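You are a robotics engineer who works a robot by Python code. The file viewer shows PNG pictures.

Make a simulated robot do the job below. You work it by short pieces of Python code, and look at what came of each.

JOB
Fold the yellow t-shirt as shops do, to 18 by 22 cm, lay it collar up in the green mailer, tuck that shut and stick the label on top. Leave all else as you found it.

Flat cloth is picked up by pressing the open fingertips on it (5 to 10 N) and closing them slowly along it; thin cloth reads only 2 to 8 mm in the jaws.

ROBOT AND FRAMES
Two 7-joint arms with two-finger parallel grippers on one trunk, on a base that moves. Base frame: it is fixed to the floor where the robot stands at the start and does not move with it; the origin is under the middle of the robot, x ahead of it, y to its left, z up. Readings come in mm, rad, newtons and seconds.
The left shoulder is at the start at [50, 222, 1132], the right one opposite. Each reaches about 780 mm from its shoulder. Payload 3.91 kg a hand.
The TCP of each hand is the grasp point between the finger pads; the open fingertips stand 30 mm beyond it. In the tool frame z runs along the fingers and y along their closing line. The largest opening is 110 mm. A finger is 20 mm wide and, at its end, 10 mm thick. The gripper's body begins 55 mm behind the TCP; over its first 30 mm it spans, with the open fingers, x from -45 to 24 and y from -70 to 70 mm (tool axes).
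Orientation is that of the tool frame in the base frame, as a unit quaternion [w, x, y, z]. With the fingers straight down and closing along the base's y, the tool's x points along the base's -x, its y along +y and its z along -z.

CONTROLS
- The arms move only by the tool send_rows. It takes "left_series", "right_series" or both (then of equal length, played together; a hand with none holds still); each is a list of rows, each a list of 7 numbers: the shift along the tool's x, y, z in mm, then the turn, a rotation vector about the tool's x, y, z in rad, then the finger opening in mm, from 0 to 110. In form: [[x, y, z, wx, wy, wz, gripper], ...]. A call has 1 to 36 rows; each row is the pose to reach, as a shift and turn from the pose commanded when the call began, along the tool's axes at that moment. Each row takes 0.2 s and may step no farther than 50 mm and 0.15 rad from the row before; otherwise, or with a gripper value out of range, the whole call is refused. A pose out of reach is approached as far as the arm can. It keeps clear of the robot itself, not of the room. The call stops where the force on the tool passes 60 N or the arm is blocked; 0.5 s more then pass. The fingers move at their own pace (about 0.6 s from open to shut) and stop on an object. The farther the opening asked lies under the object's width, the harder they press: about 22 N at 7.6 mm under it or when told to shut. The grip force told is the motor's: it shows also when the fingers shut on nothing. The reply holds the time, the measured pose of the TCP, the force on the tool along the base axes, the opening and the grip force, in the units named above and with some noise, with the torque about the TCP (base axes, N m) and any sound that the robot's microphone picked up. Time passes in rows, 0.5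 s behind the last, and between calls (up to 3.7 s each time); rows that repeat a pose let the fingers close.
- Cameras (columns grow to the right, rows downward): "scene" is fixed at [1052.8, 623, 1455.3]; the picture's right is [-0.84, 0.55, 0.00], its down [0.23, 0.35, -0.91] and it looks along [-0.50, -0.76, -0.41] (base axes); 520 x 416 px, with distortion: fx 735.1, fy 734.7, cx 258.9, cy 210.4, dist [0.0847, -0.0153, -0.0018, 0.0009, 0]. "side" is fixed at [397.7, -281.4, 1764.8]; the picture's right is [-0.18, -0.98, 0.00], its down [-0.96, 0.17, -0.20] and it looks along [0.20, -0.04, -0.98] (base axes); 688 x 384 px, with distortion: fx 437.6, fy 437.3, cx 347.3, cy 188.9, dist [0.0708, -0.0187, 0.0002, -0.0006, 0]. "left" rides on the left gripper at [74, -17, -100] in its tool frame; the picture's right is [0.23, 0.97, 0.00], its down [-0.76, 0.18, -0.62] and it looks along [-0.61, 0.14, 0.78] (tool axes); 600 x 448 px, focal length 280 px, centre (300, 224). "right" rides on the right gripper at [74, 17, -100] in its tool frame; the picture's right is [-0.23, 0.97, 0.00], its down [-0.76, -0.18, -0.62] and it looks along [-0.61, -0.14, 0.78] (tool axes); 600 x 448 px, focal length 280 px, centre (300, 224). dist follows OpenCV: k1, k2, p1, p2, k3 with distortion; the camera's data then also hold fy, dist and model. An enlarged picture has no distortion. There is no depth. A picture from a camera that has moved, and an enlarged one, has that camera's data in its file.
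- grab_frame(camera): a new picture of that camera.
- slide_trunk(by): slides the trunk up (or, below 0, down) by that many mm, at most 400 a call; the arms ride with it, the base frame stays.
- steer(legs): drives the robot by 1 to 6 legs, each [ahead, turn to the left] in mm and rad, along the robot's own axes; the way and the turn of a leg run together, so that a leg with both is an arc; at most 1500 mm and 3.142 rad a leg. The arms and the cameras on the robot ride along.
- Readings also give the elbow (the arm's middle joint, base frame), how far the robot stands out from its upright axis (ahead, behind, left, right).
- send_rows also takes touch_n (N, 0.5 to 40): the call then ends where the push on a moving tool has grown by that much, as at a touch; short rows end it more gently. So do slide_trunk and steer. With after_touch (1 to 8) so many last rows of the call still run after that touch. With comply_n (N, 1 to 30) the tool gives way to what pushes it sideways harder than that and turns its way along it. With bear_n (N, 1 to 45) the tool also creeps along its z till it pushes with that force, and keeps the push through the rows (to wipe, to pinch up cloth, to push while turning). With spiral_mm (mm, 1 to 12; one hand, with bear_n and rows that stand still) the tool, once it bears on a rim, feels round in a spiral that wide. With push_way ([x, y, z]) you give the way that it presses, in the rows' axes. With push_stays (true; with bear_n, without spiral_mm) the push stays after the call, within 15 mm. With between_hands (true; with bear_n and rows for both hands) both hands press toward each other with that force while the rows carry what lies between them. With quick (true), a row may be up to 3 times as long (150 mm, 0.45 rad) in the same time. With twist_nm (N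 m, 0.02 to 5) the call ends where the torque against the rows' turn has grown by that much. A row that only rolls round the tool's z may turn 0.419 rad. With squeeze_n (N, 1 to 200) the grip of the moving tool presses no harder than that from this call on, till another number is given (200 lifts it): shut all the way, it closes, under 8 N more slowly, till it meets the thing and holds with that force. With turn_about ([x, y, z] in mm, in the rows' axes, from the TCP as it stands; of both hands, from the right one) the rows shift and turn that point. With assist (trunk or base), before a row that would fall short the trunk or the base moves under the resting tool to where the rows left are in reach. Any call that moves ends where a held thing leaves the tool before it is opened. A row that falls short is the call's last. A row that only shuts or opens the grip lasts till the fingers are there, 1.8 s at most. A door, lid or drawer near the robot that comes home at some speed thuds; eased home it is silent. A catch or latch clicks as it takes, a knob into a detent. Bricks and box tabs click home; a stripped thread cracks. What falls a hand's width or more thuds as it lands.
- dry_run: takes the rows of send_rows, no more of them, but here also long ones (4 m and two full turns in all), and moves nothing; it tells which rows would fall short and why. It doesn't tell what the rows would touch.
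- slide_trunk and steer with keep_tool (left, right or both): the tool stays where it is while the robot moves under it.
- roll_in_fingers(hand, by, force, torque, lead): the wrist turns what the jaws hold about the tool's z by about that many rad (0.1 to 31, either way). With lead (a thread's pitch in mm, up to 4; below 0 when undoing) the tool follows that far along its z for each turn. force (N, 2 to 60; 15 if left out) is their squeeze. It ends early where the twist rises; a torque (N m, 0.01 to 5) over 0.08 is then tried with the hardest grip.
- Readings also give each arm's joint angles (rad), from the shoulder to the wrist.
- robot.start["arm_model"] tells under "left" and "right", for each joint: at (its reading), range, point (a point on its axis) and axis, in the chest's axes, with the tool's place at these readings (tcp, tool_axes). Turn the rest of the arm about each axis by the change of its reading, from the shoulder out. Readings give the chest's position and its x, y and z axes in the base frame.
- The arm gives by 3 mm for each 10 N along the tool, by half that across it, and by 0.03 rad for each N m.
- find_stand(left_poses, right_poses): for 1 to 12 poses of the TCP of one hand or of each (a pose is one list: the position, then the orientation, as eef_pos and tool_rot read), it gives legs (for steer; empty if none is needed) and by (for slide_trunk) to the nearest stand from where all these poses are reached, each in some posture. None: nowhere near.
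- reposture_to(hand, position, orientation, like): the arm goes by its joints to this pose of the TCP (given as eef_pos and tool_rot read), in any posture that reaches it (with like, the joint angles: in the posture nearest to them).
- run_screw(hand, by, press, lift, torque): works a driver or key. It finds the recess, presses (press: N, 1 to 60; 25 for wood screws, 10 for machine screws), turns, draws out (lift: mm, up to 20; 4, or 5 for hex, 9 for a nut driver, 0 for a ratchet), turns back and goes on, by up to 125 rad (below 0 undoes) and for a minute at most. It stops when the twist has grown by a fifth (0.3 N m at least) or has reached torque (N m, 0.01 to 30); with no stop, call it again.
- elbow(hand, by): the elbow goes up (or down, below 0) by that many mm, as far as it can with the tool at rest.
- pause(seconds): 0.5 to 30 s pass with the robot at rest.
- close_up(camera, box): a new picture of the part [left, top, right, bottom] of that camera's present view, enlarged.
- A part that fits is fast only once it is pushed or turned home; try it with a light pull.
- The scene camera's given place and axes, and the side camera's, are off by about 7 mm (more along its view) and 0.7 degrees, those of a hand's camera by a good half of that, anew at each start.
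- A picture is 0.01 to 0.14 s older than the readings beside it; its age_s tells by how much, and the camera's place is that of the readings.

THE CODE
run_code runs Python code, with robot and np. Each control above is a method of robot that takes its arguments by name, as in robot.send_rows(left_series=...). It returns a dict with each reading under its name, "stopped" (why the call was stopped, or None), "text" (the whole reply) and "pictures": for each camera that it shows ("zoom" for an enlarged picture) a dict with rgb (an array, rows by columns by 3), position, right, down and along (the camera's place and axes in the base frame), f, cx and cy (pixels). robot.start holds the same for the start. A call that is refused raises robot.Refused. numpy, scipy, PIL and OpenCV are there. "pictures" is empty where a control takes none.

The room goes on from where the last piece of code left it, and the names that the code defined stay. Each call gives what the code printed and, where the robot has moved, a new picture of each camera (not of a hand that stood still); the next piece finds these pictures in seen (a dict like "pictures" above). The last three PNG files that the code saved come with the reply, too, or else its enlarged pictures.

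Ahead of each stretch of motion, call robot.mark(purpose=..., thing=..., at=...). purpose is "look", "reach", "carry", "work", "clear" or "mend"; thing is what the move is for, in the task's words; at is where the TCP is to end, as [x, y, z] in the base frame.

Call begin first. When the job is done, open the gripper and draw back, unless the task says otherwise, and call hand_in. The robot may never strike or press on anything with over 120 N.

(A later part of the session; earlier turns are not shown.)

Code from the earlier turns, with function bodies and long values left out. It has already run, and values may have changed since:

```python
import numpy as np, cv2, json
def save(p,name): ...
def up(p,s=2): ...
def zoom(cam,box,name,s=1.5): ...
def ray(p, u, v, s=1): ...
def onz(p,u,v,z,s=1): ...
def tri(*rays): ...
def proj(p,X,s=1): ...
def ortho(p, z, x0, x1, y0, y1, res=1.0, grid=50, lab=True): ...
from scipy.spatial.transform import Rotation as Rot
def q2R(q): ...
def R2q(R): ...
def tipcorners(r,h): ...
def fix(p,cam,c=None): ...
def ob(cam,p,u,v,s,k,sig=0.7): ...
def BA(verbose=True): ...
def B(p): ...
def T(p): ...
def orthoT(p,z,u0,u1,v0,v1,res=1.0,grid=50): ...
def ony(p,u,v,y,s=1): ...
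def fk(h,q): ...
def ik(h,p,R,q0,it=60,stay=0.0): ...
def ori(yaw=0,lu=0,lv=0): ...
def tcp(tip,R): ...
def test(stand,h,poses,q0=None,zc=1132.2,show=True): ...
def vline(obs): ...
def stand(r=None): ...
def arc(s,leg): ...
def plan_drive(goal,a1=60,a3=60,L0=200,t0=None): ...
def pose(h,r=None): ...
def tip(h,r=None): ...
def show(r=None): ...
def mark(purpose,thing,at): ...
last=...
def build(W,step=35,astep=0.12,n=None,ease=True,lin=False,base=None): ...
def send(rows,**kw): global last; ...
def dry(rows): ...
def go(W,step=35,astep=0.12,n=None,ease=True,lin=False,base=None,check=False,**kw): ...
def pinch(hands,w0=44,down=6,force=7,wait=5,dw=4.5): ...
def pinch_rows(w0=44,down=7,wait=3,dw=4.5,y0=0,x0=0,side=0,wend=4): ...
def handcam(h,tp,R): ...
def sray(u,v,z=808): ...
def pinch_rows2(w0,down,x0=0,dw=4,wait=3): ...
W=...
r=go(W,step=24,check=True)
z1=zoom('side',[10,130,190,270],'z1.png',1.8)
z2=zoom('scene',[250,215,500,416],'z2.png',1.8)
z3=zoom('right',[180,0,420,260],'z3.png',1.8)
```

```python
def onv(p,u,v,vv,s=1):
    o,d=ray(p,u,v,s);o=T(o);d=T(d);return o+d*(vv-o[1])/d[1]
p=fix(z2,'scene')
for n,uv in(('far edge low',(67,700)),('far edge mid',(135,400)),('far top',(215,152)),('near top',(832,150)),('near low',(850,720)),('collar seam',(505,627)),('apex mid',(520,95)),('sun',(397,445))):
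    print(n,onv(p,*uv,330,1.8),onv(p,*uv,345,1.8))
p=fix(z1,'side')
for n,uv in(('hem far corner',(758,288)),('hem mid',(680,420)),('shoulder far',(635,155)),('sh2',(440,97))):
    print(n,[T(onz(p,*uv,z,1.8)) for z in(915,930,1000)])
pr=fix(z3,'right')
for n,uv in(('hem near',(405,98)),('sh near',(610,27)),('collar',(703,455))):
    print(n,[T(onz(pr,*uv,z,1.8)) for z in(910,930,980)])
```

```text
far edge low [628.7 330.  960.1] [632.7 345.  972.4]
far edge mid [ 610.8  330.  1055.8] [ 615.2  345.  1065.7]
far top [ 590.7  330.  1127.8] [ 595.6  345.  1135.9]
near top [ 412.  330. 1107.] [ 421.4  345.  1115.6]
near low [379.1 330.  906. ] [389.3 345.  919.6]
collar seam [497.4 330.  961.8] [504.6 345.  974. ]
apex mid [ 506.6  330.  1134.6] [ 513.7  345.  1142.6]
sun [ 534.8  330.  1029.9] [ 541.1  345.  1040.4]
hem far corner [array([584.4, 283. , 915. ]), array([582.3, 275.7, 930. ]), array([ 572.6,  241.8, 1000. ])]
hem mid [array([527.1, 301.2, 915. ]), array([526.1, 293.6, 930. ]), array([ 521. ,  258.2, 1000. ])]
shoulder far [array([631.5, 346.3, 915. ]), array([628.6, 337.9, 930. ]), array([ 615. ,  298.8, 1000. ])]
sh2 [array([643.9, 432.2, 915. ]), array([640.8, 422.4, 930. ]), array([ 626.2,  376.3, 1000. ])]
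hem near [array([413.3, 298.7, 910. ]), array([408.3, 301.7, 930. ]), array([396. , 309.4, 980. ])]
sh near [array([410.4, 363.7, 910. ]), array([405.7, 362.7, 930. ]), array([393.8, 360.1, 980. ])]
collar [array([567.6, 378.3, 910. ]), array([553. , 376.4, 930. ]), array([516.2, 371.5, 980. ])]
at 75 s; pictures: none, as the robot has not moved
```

```python
def lidpts():
    P=[(737,v,z) for v in np.arange(-232,42,20) for z in np.arange(886,1213,20)]
    for z in np.arange(890,1115,12):
        w=72*min(1,1-(1-min(1,(z-886)/125))**2)
        for f in(0.5,1): P+=[(737,41+w*f,z),(737,-234-w*f,z)]
    return np.array(P,float)
LID=lidpts()
def segd(P,a,b):
    t=np.clip((P-a)@(b-a)/((b-a)@(b-a)),0,1);return np.linalg.norm(P-a-t[:,None]*(b-a),axis=1).min()
def test(stand,h,poses,q0=None,zc=1132.2,show=True):
    su,sv,hd=stand;Rs=Rot.from_euler('z',hd,degrees=True).as_matrix();c=np.array([su,sv,zc])
    q=np.array(last[h+'_joint angles'] if q0 is None else q0)
    for tp,R in poses:
        q,ep,er,pts=ik(h,Rs.T@(tcp(tp,R)-c),Rs.T@R,q)
        e=Rs@pts[3]+c;w=Rs@pts[5]+c;s=Rs@pts[1]+c
        if show: print(h,tp,'err %.0f %.2f'%(ep,er),np.round(q,2).tolist(),'elbow',e,'lid clr %.0f'%(min(segd(LID,s,e),segd(LID,e,w))-48))
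    return q
VC=385
S=(137.6,238,1)
a=test(S,'left',[((500,440,1090),ori(60,8)),((430,VC+74,1005),ori(90,18,3)),((640,VC+74,822),ori(90,20,3)),((465,VC+115,806),ori(0,0)),((560,VC+115,990),ori(0,0))])
b=test(S,'right',[((430,310,1090),ori(60,0,-8)),((430,VC-74,1005),ori(90,18,-10)),((640,VC-74,822),ori(90,20,-10)),((465,VC-102,806),ori(0,0)),((560,VC-102,990),ori(0,0))])
for S in((290,241,1),(310,250,10)):
    print(S)
    test(S,'left',[((712,VC+115,990),ori(0,0)),((850,VC+115,815),ori(0,0)),((850,VC+78,805),ori(0,-10)),((760,VC+40,805),ori(0,0)),((600,VC+78,830),ori(0,-30))],q0=a)
    test(S,'right',[((712,VC-102,990),ori(0,0)),((850,VC-102,815),ori(0,0)),((850,VC-78,805),ori(0,-10)),((760,VC-40,805),ori(0,0)),((600,VC-78,830),ori(0,-30))],q0=b)
```

```text
left (500, 440, 1090) err 0 0.00 [2.15, 0.82, -1.71, 1.83, -1.0, 1.82, -1.06] elbow [ 364.   668.3 1248.5] lid clr 388
left (430, 459, 1005) err 0 0.00 [2.08, 1.02, -1.87, 2.11, -0.98, 1.68, -0.54] elbow [ 332.9  706.9 1211.4] lid clr 395
left (640, 459, 822) err 0 0.00 [1.55, 0.42, -1.96, 0.93, -1.14, 1.54, -1.16] elbow [ 460.3  571.7 1118.2] lid clr 310
left (465, 500, 806) err 0 0.00 [1.7, 1.12, -2.13, 2.19, -1.79, 1.18, -2.06] elbow [ 323.6  724.3 1140.2] lid clr 425
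left (560, 500, 990) err 0 0.00 [2.03, 0.96, -1.9, 1.84, -1.31, 1.56, -2.32] elbow [ 348.9  697.1 1209.2] lid clr 390
right (430, 310, 1090) err 0 0.00 [1.98, 0.15, -1.36, 1.8, 2.01, -1.59, 0.7] elbow [ 462.8   -2.6 1254.7] lid clr 231
right (430, 311, 1005) err 0 0.00 [1.65, 0.17, -1.39, 1.74, 1.99, -1.56, 0.03] elbow [ 487.5   -9.1 1158.9] lid clr 200
right (640, 311, 822) err 5 0.01 [1.37, -0.32, -1.57, 0.24, 1.79, -1.6, -1.04] elbow [ 460.8  132.8 1077.6] lid clr 105
right (465, 283, 806) err 0 0.00 [1.46, 0.13, -1.82, 1.8, 1.4, -1.34, 1.72] elbow [ 487.     3.2 1093.9] lid clr 202
right (560, 283, 990) err 0 0.00 [1.76, 0.12, -1.55, 1.47, 1.76, -1.63, 1.37] elbow [ 484.     5.1 1189.3] lid clr 188
(290, 241, 1)
left (712, 500, 990) err 0 0.00 [2.03, 0.95, -1.9, 1.85, -1.31, 1.55, -2.31] elbow [ 502.7  698.9 1209.8] lid clr 354
left (850, 500, 815) err 0 0.00 [1.58, 0.55, -1.96, 1.07, -1.37, 1.24, -2.67] elbow [ 597.7  607.2 1126.1] lid clr 355
left (850, 463, 805) err 0 0.00 [1.61, 0.58, -2.02, 1.31, -1.55, 1.03, -2.4] elbow [ 593.   615.5 1132.5] lid clr 310
left (760, 425, 805) err 0 0.00 [1.65, 0.61, -2.04, 1.59, -1.51, 1.15, -2.21] elbow [ 587.4  624.4 1142.6] lid clr 265
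left (600, 463, 830) err 32 0.08 [1.28, 1.16, -1.86, 2.47, -2.54, 1.27, -1.65] elbow [ 460.3  731.6 1088. ] lid clr 358
right (712, 283, 990) err 0 0.00 [1.76, 0.13, -1.55, 1.48, 1.76, -1.63, 1.37] elbow [ 636.3    5.1 1189.2] lid clr 43
right (850, 283, 815) err 0 0.00 [1.42, -0.22, -1.7, 0.48, 1.59, -1.39, 0.72] elbow [ 624.4  110.  1085.6] lid clr 18
right (850, 307, 805) err 0 0.00 [1.43, -0.16, -1.78, 0.75, 1.46, -1.24, 0.98] elbow [ 629.5   92.6 1086.7] lid clr 21
right (760, 345, 805) err 0 0.00 [1.42, -0.17, -1.75, 0.95, 1.54, -1.36, 1.16] elbow [ 628.7   95.  1085.5] lid clr 40
right (600, 307, 830) err 0 0.00 [1.59, -0.13, -1.98, 2.04, 0.98, -1.53, 2.31] elbow [ 635.5   82.7 1129.7] lid clr 56
(310, 250, 10)
left (712, 500, 990) err 0 0.00 [1.99, 0.73, -1.86, 1.78, -1.27, 1.51, -2.32] elbow [ 501.1  697.1 1222.5] lid clr 354
left (850, 500, 815) err 0 0.00 [1.55, 0.31, -1.93, 0.95, -1.37, 1.26, -2.7] elbow [ 592.3  599.9 1118.7] lid clr 355
left (850, 463, 805) err 0 0.00 [1.58, 0.35, -1.99, 1.22, -1.53, 1.05, -2.43] elbow [ 587.2  611.2 1126.5] lid clr 310
left (760, 425, 805) err 0 0.00 [1.62, 0.39, -2.01, 1.5, -1.49, 1.16, -2.23] elbow [ 581.6  621.7 1138.4] lid clr 265
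left (600, 463, 830) err 21 0.05 [1.45, 0.91, -2.03, 2.47, -2.55, 1.3, -1.53] elbow [ 473.   731.9 1100.1] lid clr 362
right (712, 283, 990) err 0 0.00 [1.77, 0.39, -1.55, 1.76, 1.77, -1.63, 1.55] elbow [ 687.3   -4.  1189.5] lid clr -1
right (850, 283, 815) err 0 0.00 [1.45, 0.21, -1.71, 1.08, 1.54, -1.37, 1.06] elbow [ 693.5   47.3 1093.4] lid clr -43
right (850, 307, 805) err 0 0.00 [1.46, 0.19, -1.78, 1.21, 1.38, -1.26, 1.25] elbow [ 693.5   53.8 1095. ] lid clr -33
right (760, 345, 805) err 0 0.00 [1.43, 0.13, -1.74, 1.33, 1.48, -1.36, 1.4] elbow [ 691.2   71.7 1088.3] lid clr -13
right (600, 307, 830) err 0 0.00 [1.51, -0.01, -1.97, 2.19, 0.95, -1.69, 2.46] elbow [ 685.9  113.5 1107.7] lid clr 3
at 75 s; pictures: none, as the robot has not moved
```

```python
def pairpose(c,yaw,half,pitch=0,sl=0,sr=0):
    """left hand at +half along (cos yaw, sin yaw); pitch>0: hands lean toward (sin yaw,-cos yaw); sl/sr: outward splay"""
    Rz=Rot.from_euler('z',yaw,degrees=True).as_matrix();a=Rz[:,0];c=np.array(c,float)
    return (c+half*a,Rz@ori(0,sl,-pitch)),(c-half*a,Rz@ori(0,-sr,-pitch))
def pairpath(keys,w=0):
    L=[];R_=[]
    for k in keys:
        l,r=pairpose(*k);L.append((l[0],l[1],w));R_.append((r[0],r[1],w))
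    return {'left':L,'right':R_}
VC=370
keys=[((495,338,1095),22,74,4,1,12),((470,350,1072),45,74,9,2,11),((445,361,1048),68,74,14,3,10),((422,VC,1020),90,74,18,3,10)]
W=pairpath(keys)
r=go(W,step=22,astep=0.1,check=True)
if 'every row is in reach' in r['text']:
    mark('mend','yellow t-shirt',(430,VC+74,1048))
    go(W,step=22,astep=0.1)
    z1=zoom('right',[130,0,450,240],'z1.png',1.8)
```

```text
rows 19
DRY every row is in reach
rows 19
t 79.4 stopped None stand [137.6 238.    1. ] chest z 1132.0
  left tip [ 421.9  444.6 1019.7] z [-0.31, -0.05, -0.95] x [0.02, -1.0, 0.05] w 7.2 gf 4.0 F [-0.2 -1.   0.5] elbow [ 339.1  701.6 1222. ] q [2.12, 0.98, -1.85, 2.13, -0.92, 1.67, -0.46]
  right tip [ 422.5  296.8 1019.5] z [-0.3, 0.17, -0.94] x [-0.05, -0.98, -0.17] w 7.4 gf 3.5 F [-1.4 -1.3 -2.6] elbow [ 487.6  -24.6 1167. ] q [1.68, 0.22, -1.36, 1.82, 2.02, -1.56, 0.12]
   ["left joints allow a turn about the tool's z of: [2.618, -3.665]", "right joints allow a turn about the tool's z of: [3.491, -3.142]"]
at 80 s; pictures: scene, right, left, side, z1.png
```

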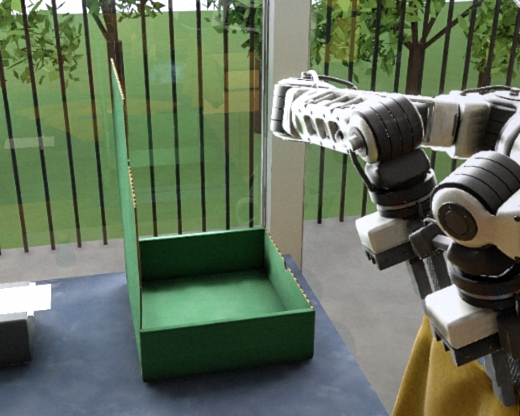

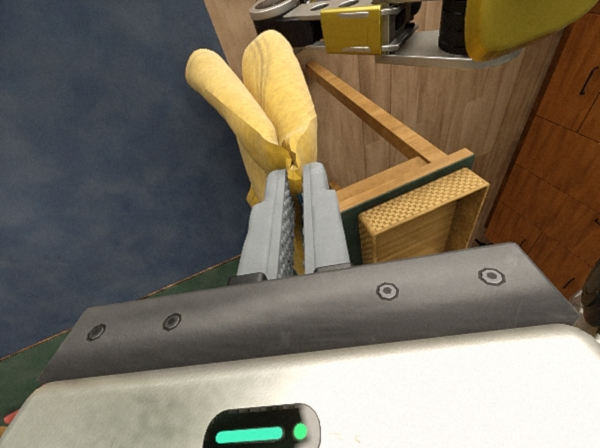

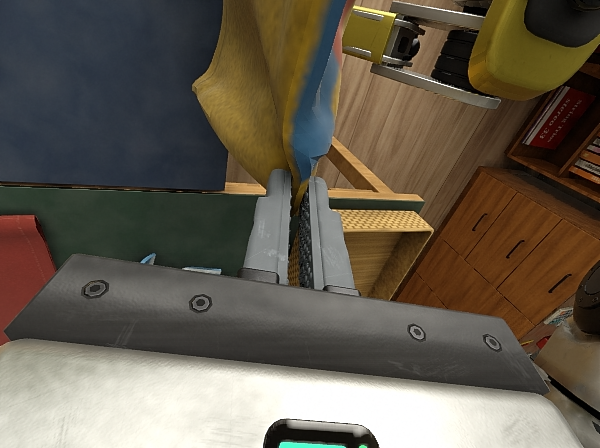

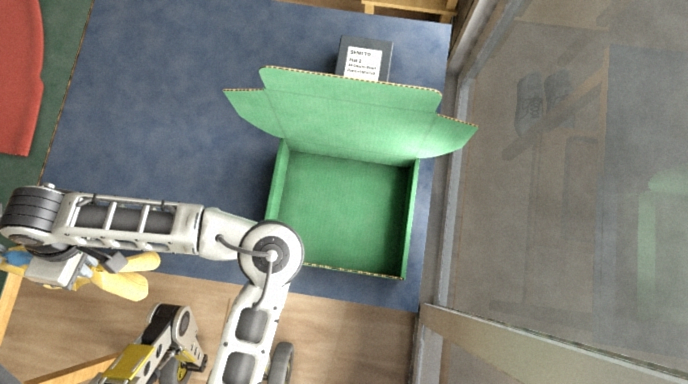

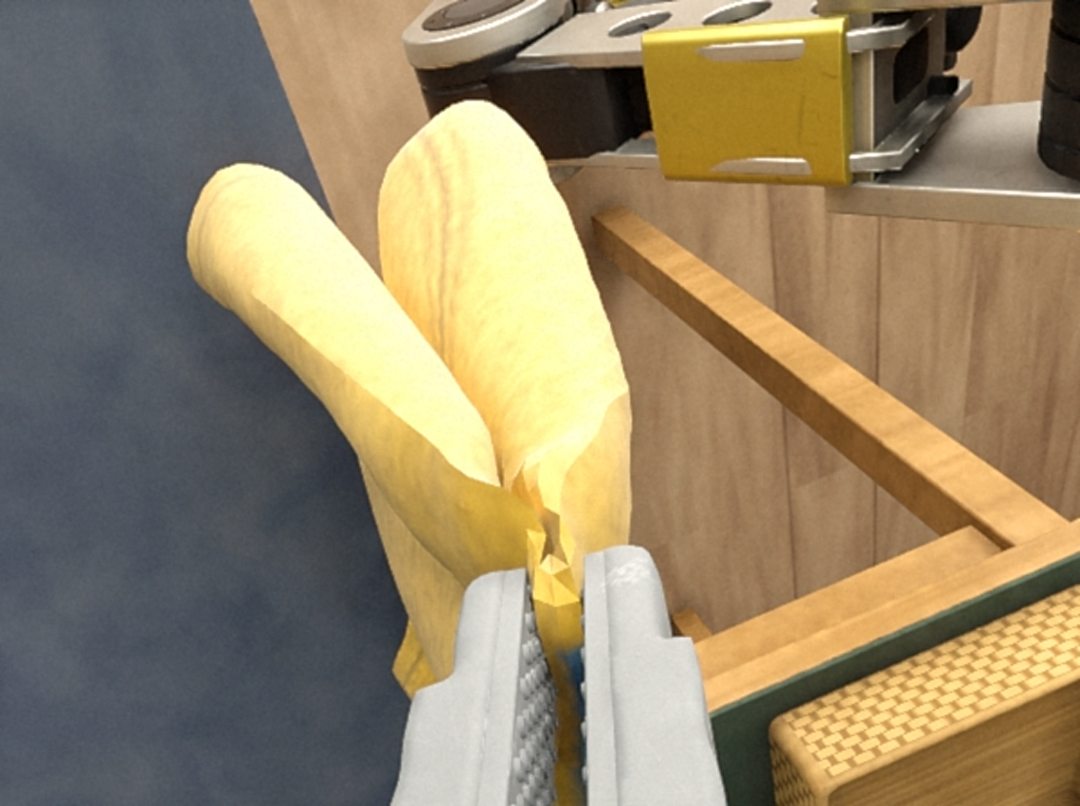

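```python
keys=[((427,VC,1004),90,74,19,3,10),((458,VC,986),90,74,20,3,9),((515,VC,942),90,74,20,3,8),((578,VC,884),90,74,17,3,7),((622,VC,843),90,74,13,3,6),((642,VC,826),90,74,11,3,6)]
W=pairpath(keys)
r=go(W,step=20,astep=0.1,check=True)
if 'every row is in reach' in r['text']:
    mark('mend','yellow t-shirt',(648,VC+74,855))
    go(W,step=20,astep=0.1)
    def top(name='o2.png',z=815,u=(400,760),v=(180,600),box=(15,80,260,290),res=0.4):
        im=orthoT(fix(robot.close_up(camera='side',box=list(box))['pictures']['zoom'],'side'),z,u[0],u[1],v[0],v[1],res);save(im,name)
    top()
    z1=zoom('right',[200,0,600,300],'z1.png',1.8)
```

```text
rows 17
DRY every row is in reach
rows 17
t 83.7 stopped None stand [137.6 238.    1. ] chest z 1132.0
  left tip [642.8 442.6 827.1] z [-0.19, -0.05, -0.98] x [0.01, -1.0, 0.05] w 7.2 gf 3.9 F [-2.1  1.8  0.7] elbow [ 451.1  597.4 1135. ] q [1.61, 0.52, -1.97, 1.19, -1.23, 1.36, -1.0]
  right tip [640.6 296.5 825.4] z [-0.19, 0.11, -0.98] x [-0.02, -0.99, -0.11] w 7.4 gf 3.6 F [-0.5  1.1 -1.1] elbow [ 482.9   69.  1082. ] q [1.4, -0.09, -1.61, 0.75, 1.7, -1.48, -0.72]
   ["left joints allow a turn about the tool's z of: [1.92, -4.189]", "right joints allow a turn about the tool's z of: [3.665, -2.269]"]
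at 84 s; pictures: scene, right, left, side, o2.png, z1.png
```

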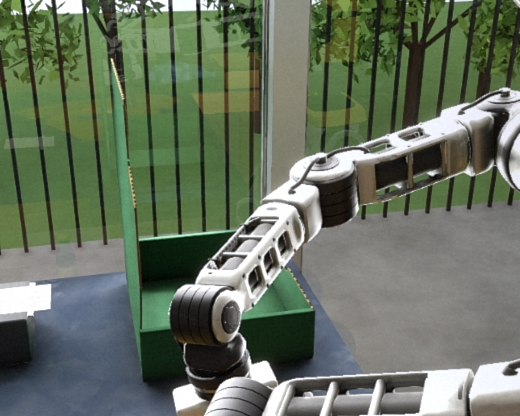

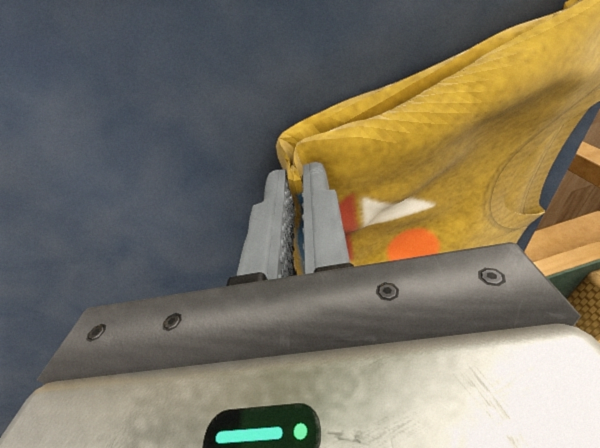

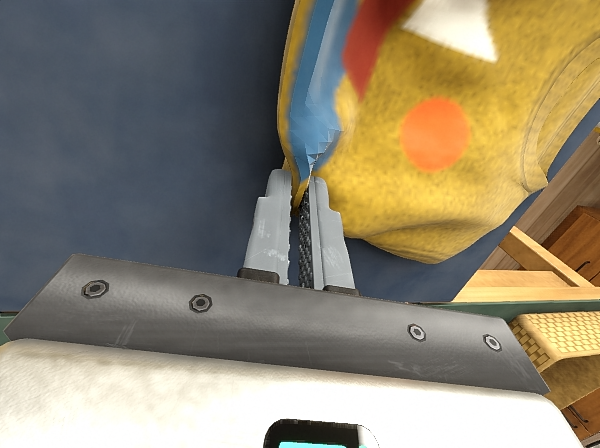

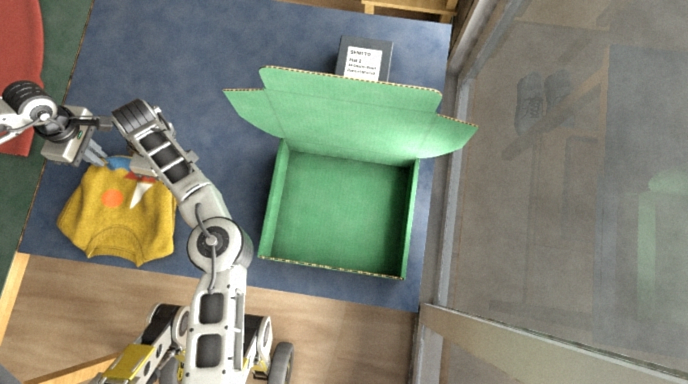

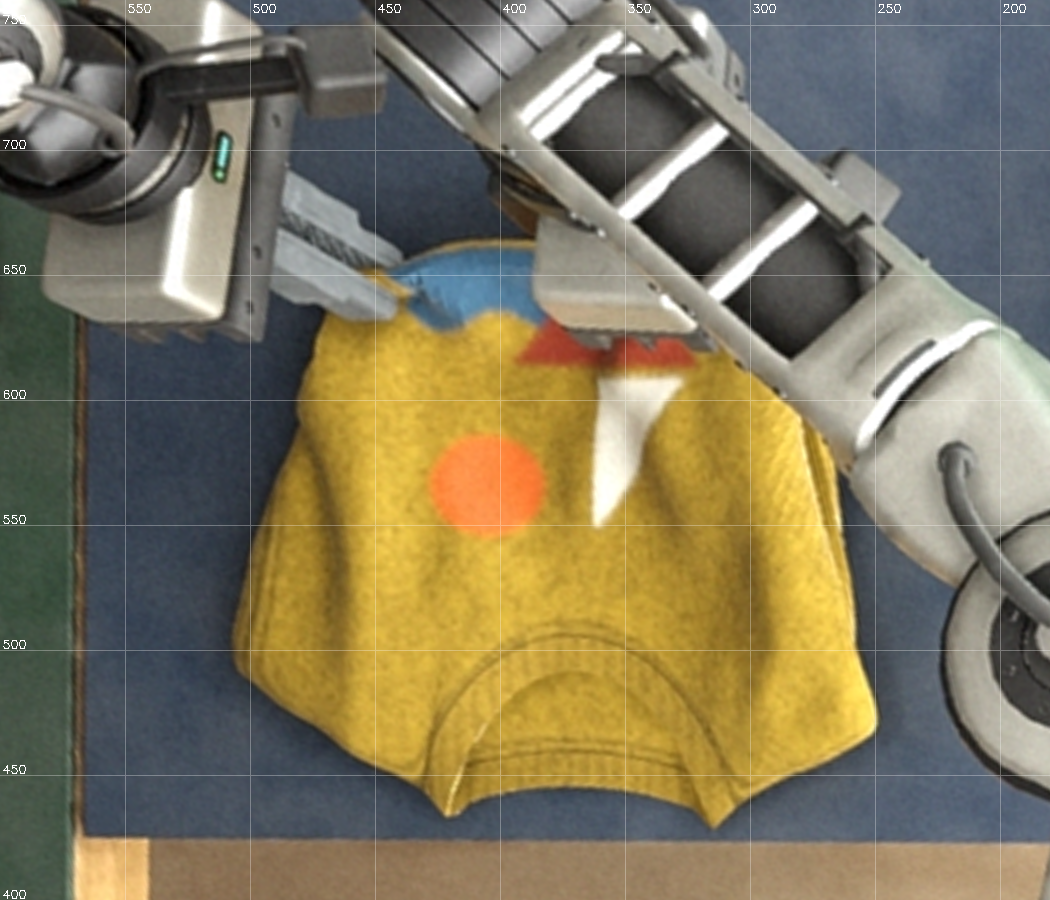

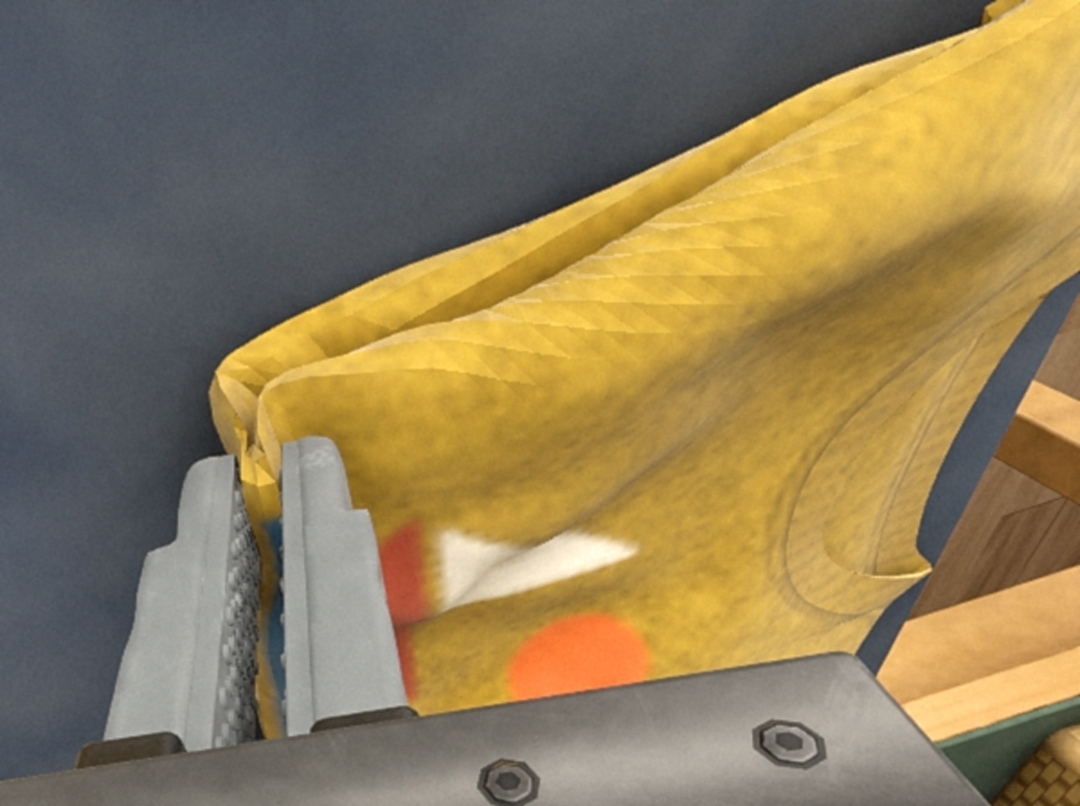

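```python
W={'left':[((645,445,832),ori(90,11,3),40),((650,455,880),ori(82,8,3),44),((540,490,900),ori(35,0,0),44),((470,490,872),ori(0,-14,0),40)],
   'right':[((643,295,831),ori(90,11,-6),40),((640,288,880),ori(82,6,-6),44),((530,280,900),ori(35,-4,0),44),((440,290,872),ori(0,-16,0),40)]}
r=go(W,step=32,astep=0.13,check=True)
if 'every row is in reach' in r['text']:
    mark('mend','yellow t-shirt',(463,490,901))
    go(W,step=32,astep=0.13)
    top()
    z1=zoom('right',[150,60,600,330],'z1.png',1.8)
    z2=zoom('left',[0,0,450,300],'z2.png',1.8)
```

```text
rows 16
DRY every row is in reach
rows 16
t 87.4 stopped None stand [137.6 238.    1. ] chest z 1133.1
  left tip [470.  489.1 872. ] z [0.24, -0.0, -0.97] x [-0.97, -0.0, -0.24] w 39.1 gf 0.1 F [-0.8 -0.7 -0.9] elbow [ 290.9  740.  1152. ] q [1.83, 1.25, -2.07, 2.45, -1.95, 1.26, -1.9]
  right tip [440.9 289.8 872.1] z [0.28, 0.01, -0.96] x [-0.96, -0.0, -0.28] w 41.5 gf 0.1 F [1.  1.5 0.4] elbow [ 491.2   29.5 1144. ] q [1.62, 0.04, -1.78, 2.08, 1.26, -1.49, 2.08]
   ["left joints allow a turn about the tool's z of: [1.047, -4.887]", "right joints allow a turn about the tool's z of: [1.222, -5.061]"]
at 87 s; pictures: scene, right, left, side, o2.png, z1.png, z2.png
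```

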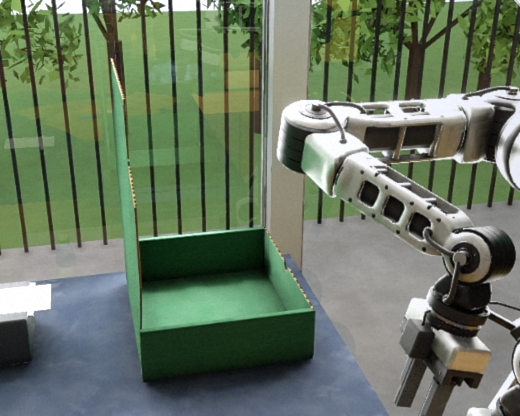

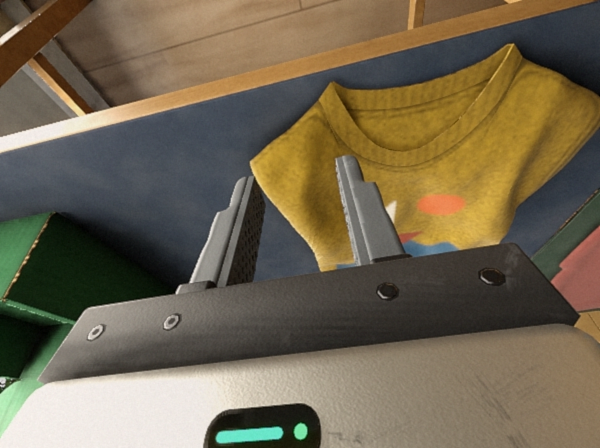

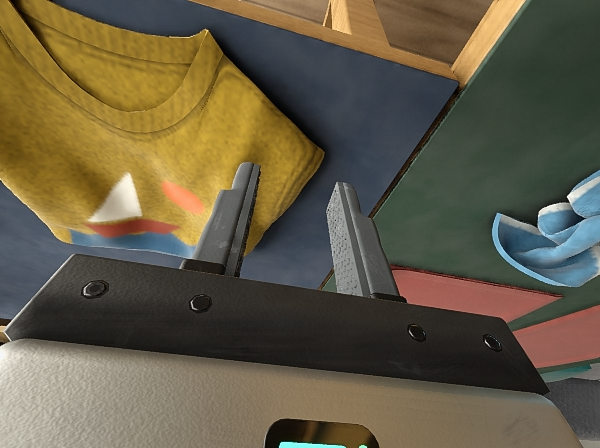

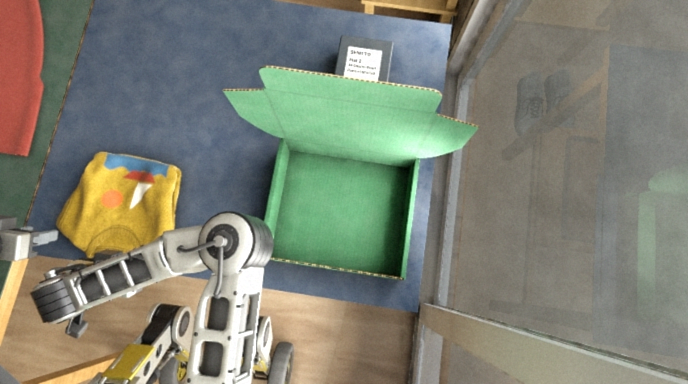

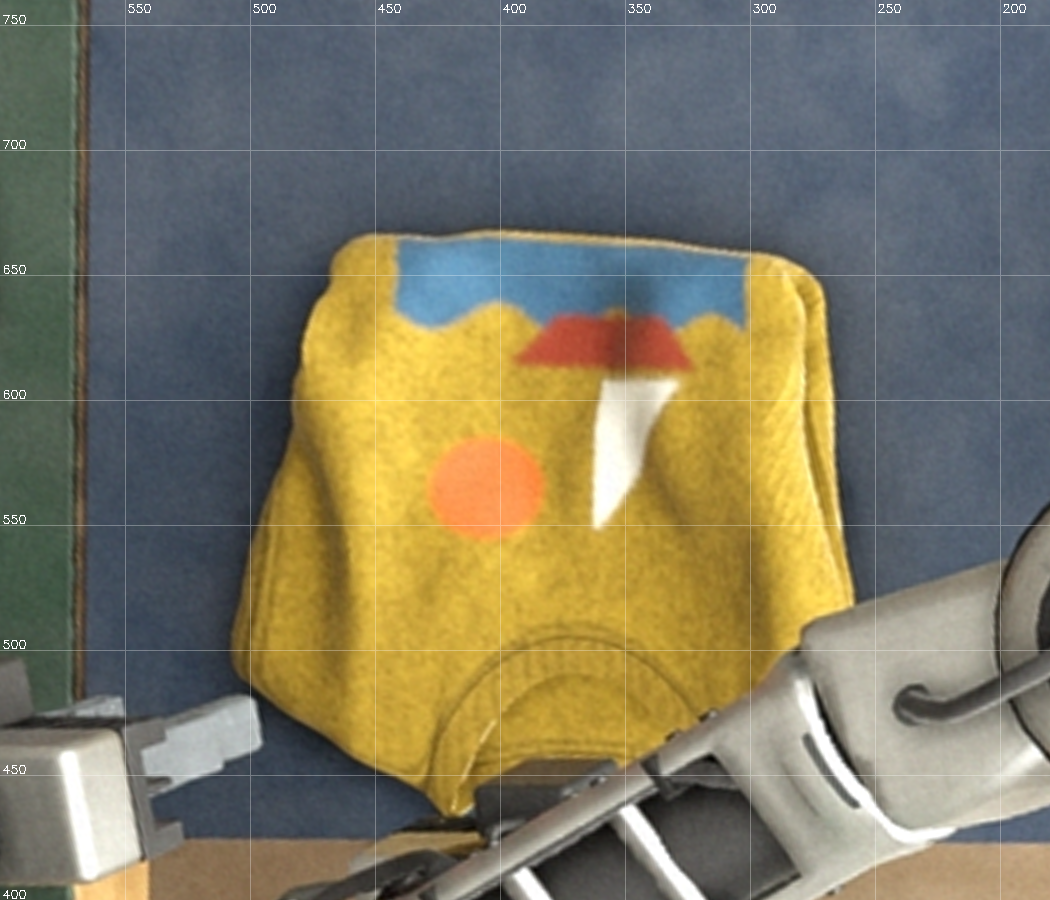

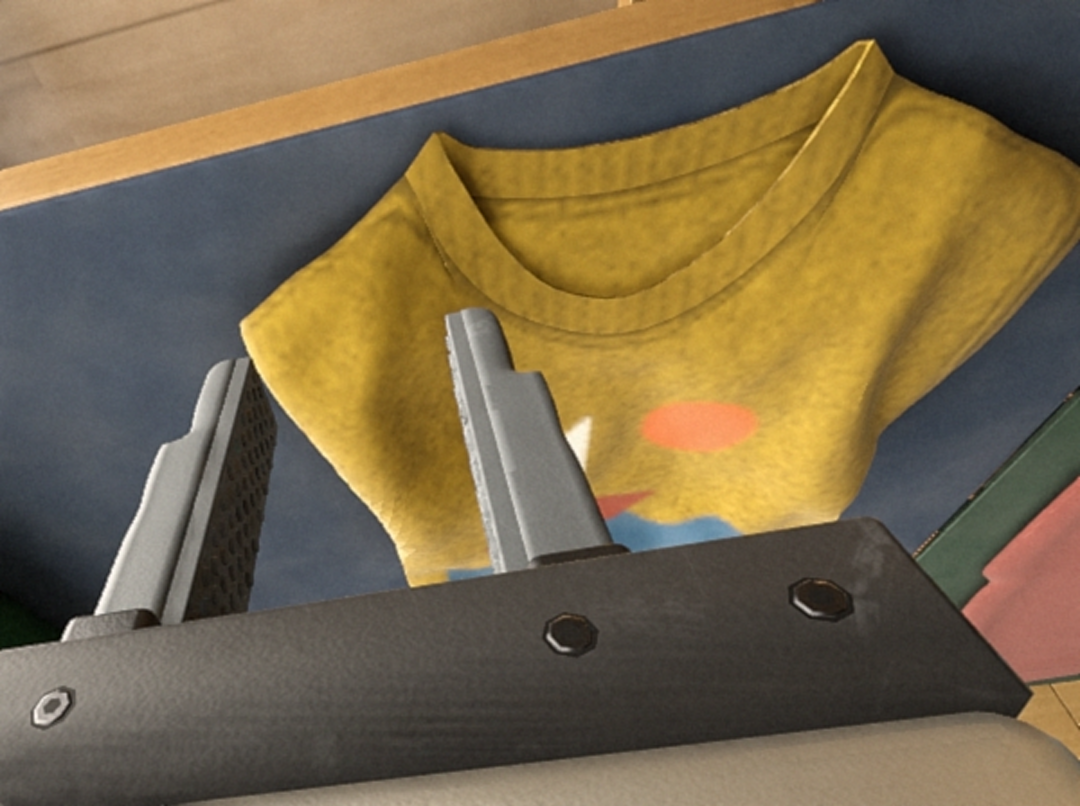

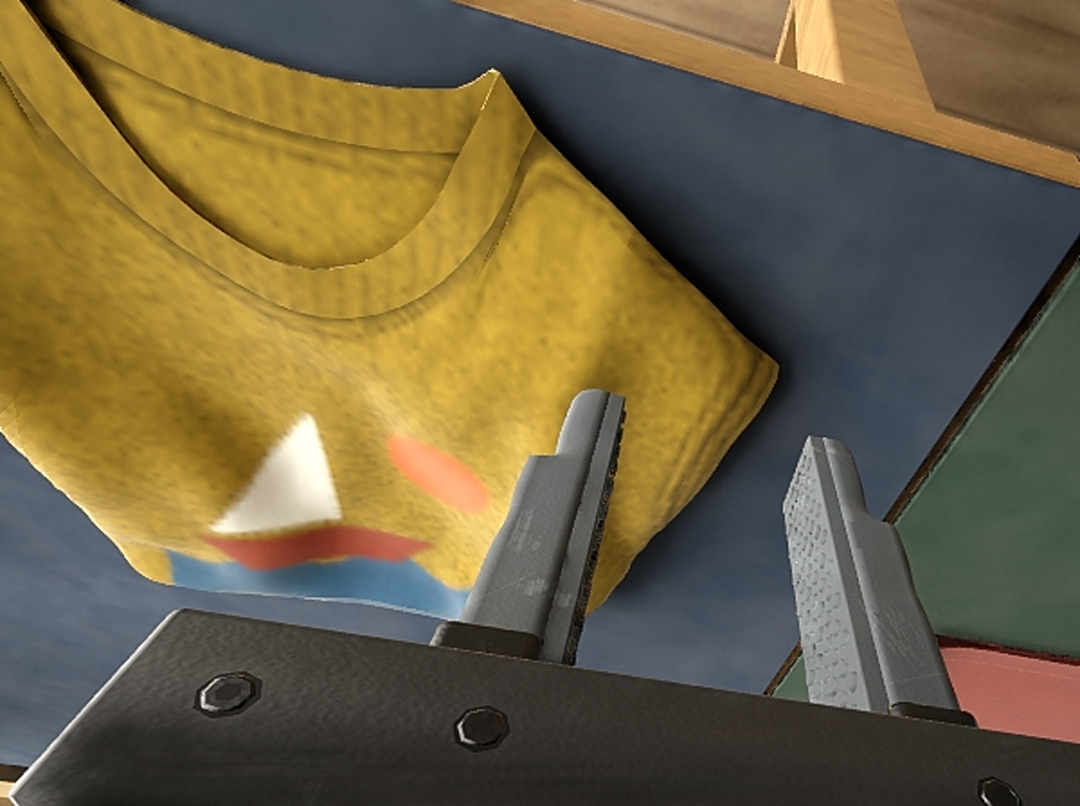

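```python
pr=fix(z1,'right');pl=fix(z2,'left')
def S_(u,v): return sray(u,v,815)
for n,rs in (('R corner',[ray(pr,241,323,1.8),S_(468,250)]),('R neck',[ray(pr,436,131,1.8),S_(429,313)]),('L neck',[ray(pr,870,39,1.8),ray(pl,494,70,1.8),S_(433,420)]),('L corner',[ray(pl,779,370,1.8),S_(493,504)]),('sun',[ray(pr,699,426,1.8),ray(pl,439,473,1.8),S_(566,405)]),('sail',[ray(pr,589,417,1.8),ray(pl,307,414,1.8),S_(548,361)]),('bar R',[ray(pl,166,549,1.8),S_(628,302)]),('L seam',[ray(pr,895,74,1.8),ray(pl,535,129,1.8)]),('R seam',[ray(pr,404,176,1.8),S_(441,301)])):
    X,e=tri(*rs);print(n,T(X),e)
```

```text
R corner [468.1 250.6 814. ] [0.2, 0.2]
R neck [428.8 318.2 804.3] [0.2, 0.2]
L neck [432.8 425.7 803.8] [1.0, 0.6, 0.7]
L corner [493.6 511.5 804.7] [0.6, 0.6]
sun [565.5 404.5 815.3] [0.8, 1.2, 0.5]
sail [548.4 361.8 813.9] [0.7, 0.5, 0.3]
bar R [626.1 296.2 829.1] [0.7, 0.7]
L seam [443.4 434.8 803.4] [0.8, 0.8]
R seam [440.9 307.9 800.7] [0.5, 0.5]
at 87 s; pictures: none, as the robot has not moved
```

```python
def oy(yaw,lu=0,lv=0): return Rot.from_euler('z',yaw,degrees=True).as_matrix()@ori(0,lu,lv)
W={'left':[((458,455,840),oy(-18,-10),32),((458,453,822),oy(-22,-9),32)],'right':[((452,294,840),oy(18,-12),32),((455,295,822),oy(22,-10),32)]}
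r=go(W,step=20,check=True)
if 'every row is in reach' in r['text']:
    mark('mend','yellow t-shirt',(455,453,833))
    go(W,step=20)
```

```text
rows 6
DRY every row is in reach
rows 6
t 89.2 stopped None stand [137.6 238.    1. ] chest z 1131.9
  left tip [457.9 454.2 821.6] z [0.15, -0.05, -0.99] x [-0.91, 0.37, -0.16] w 32.2 gf 0.2 F [-2.6 -1.3  0.2] elbow [ 337.6  718.  1147. ] q [1.74, 1.07, -2.16, 2.37, -1.99, 1.12, -2.16]
  right tip [454.  294.5 821.8] z [0.16, 0.07, -0.99] x [-0.92, -0.37, -0.17] w 31.4 gf 0.1 F [ 0.1 -0.8 -0.8] elbow [ 491.6   12.8 1120. ] q [1.55, 0.1, -1.88, 1.96, 1.25, -1.29, 1.58]
   ["left joints allow a turn about the tool's z of: [0.873, -5.236]", "right joints allow a turn about the tool's z of: [1.92, -4.538]"]
at 89 s; pictures: scene, right, left, side
```

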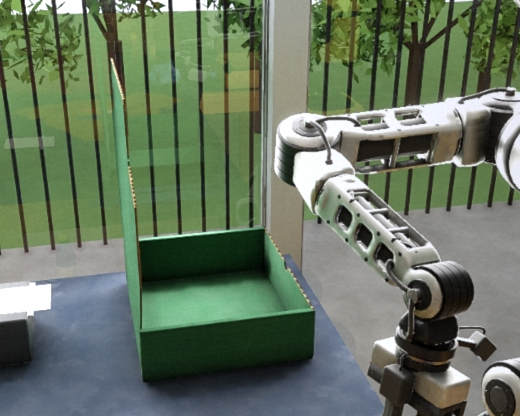

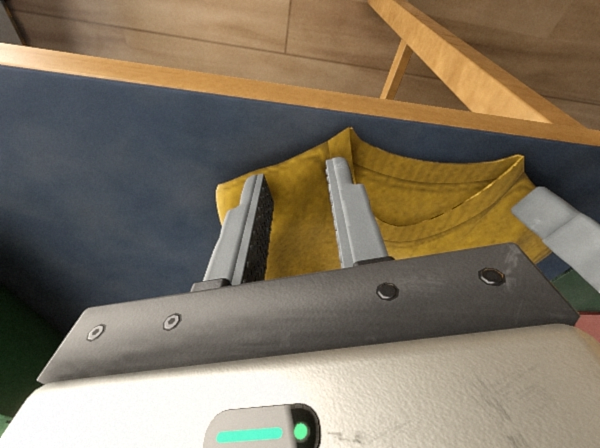

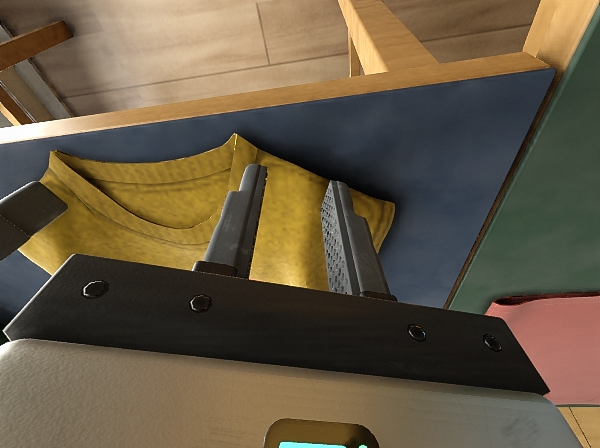

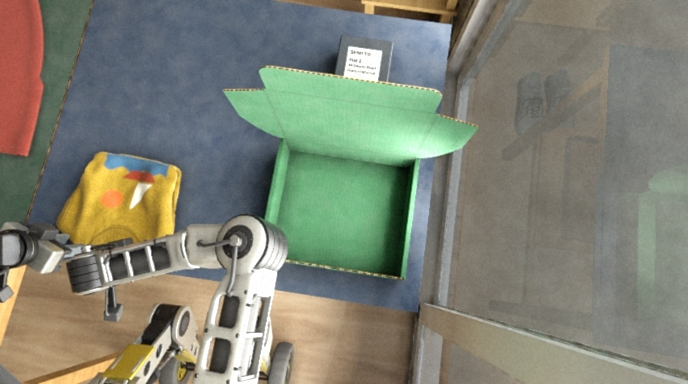

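```python
send({'left_series':pinch_rows2(32,14,3,wait=2),'right_series':pinch_rows2(32,14,3,wait=2)},bear_n=6)
if last['left_grip_width']<7 and last['right_grip_width']<7:
    W={'left':[((463,453,835),oy(-20,-9),0),((485,452,885),oy(-16,-8),0)],'right':[((460,295,835),oy(20,-10),0),((482,296,885),oy(16,-9),0)]}
    mark('mend','yellow t-shirt',(655,452,1035))
    go(W,step=20)
```

```text
t 98.4 stopped None stand [137.6 238.    1. ] chest z 1132.0
  left tip [457.8 452.8 802.7] z [0.15, -0.06, -0.99] x [-0.91, 0.37, -0.16] w 2.9 gf 22.7 F [-1.5 -3.   6. ] elbow [ 340.2  716.8 1137. ] q [1.68, 1.06, -2.18, 2.34, -2.05, 1.08, -2.15]
  right tip [454.6 295.5 803.4] z [0.17, 0.06, -0.98] x [-0.91, -0.37, -0.18] w 4.3 gf 4.2 F [1.3 0.5 6. ] elbow [ 490.7   15.6 1107. ] q [1.51, 0.09, -1.91, 1.94, 1.2, -1.27, 1.58]
   ["left joints allow a turn about the tool's z of: [0.873, -5.236]", "right joints allow a turn about the tool's z of: [2.094, -4.712]"]
rows 7
t 100.3 stopped None stand [137.6 238.    1. ] chest z 1131.9
  left tip [485.3 452.7 883.1] z [0.14, -0.03, -0.99] x [-0.95, 0.27, -0.14] w 2.9 gf 21.8 F [-2.2 -0.6  0. ] elbow [ 339.9  714.6 1170. ] q [1.86, 1.05, -2.02, 2.32, -1.73, 1.26, -2.16]
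  right tip [483.4 295.5 881.3] z [0.14, 0.04, -0.99] x [-0.95, -0.27, -0.15] w 4.3 gf 4.8 F [-0.   0.1 -1.8] elbow [ 491.4    4.2 1146. ] q [1.63, 0.13, -1.73, 1.9, 1.43, -1.4, 1.52]
   ["left joints allow a turn about the tool's z of: [0.698, -5.061]", "right joints allow a turn about the tool's z of: [1.745, -4.538]"]
at 100 s; pictures: scene, right, left, side
```

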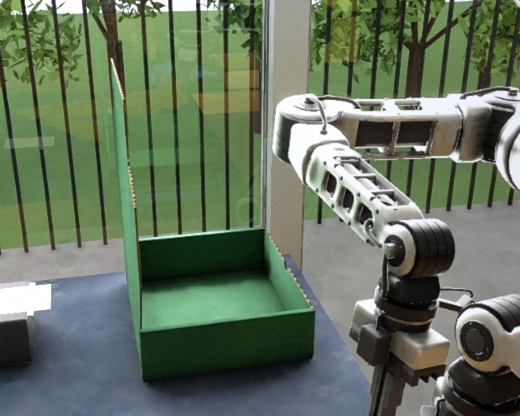

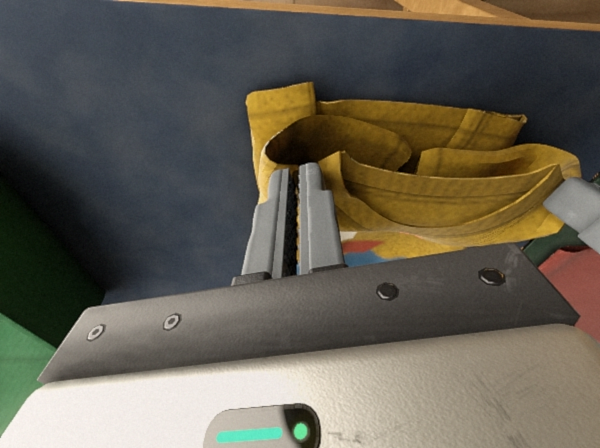

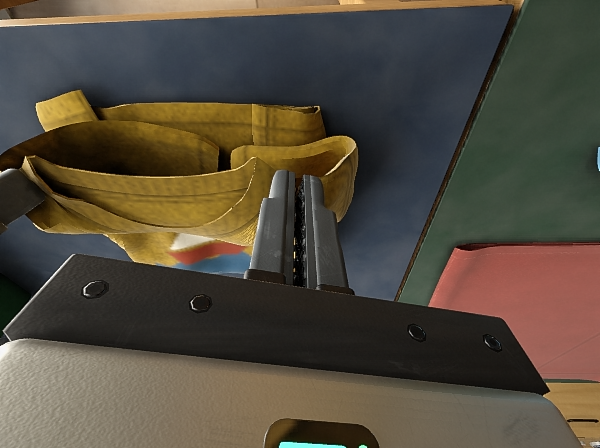

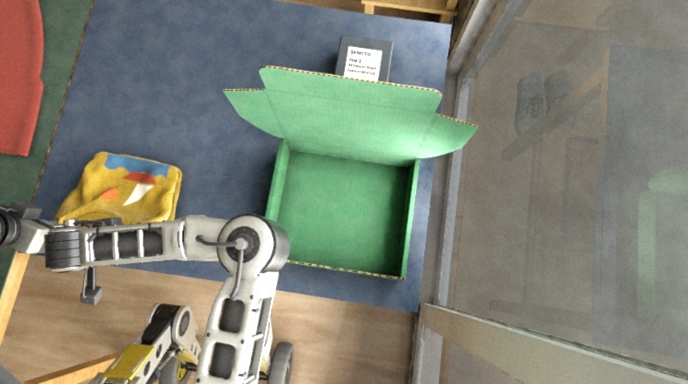

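```python
z1=zoom('right',[220,50,600,270],'z1.png',2)
z2=zoom('left',[0,60,400,280],'z2.png',2)
pr=fix(z1,'right');pl=fix(z2,'left')
```

```text
at 100 s; pictures: z1.png, z2.png
```

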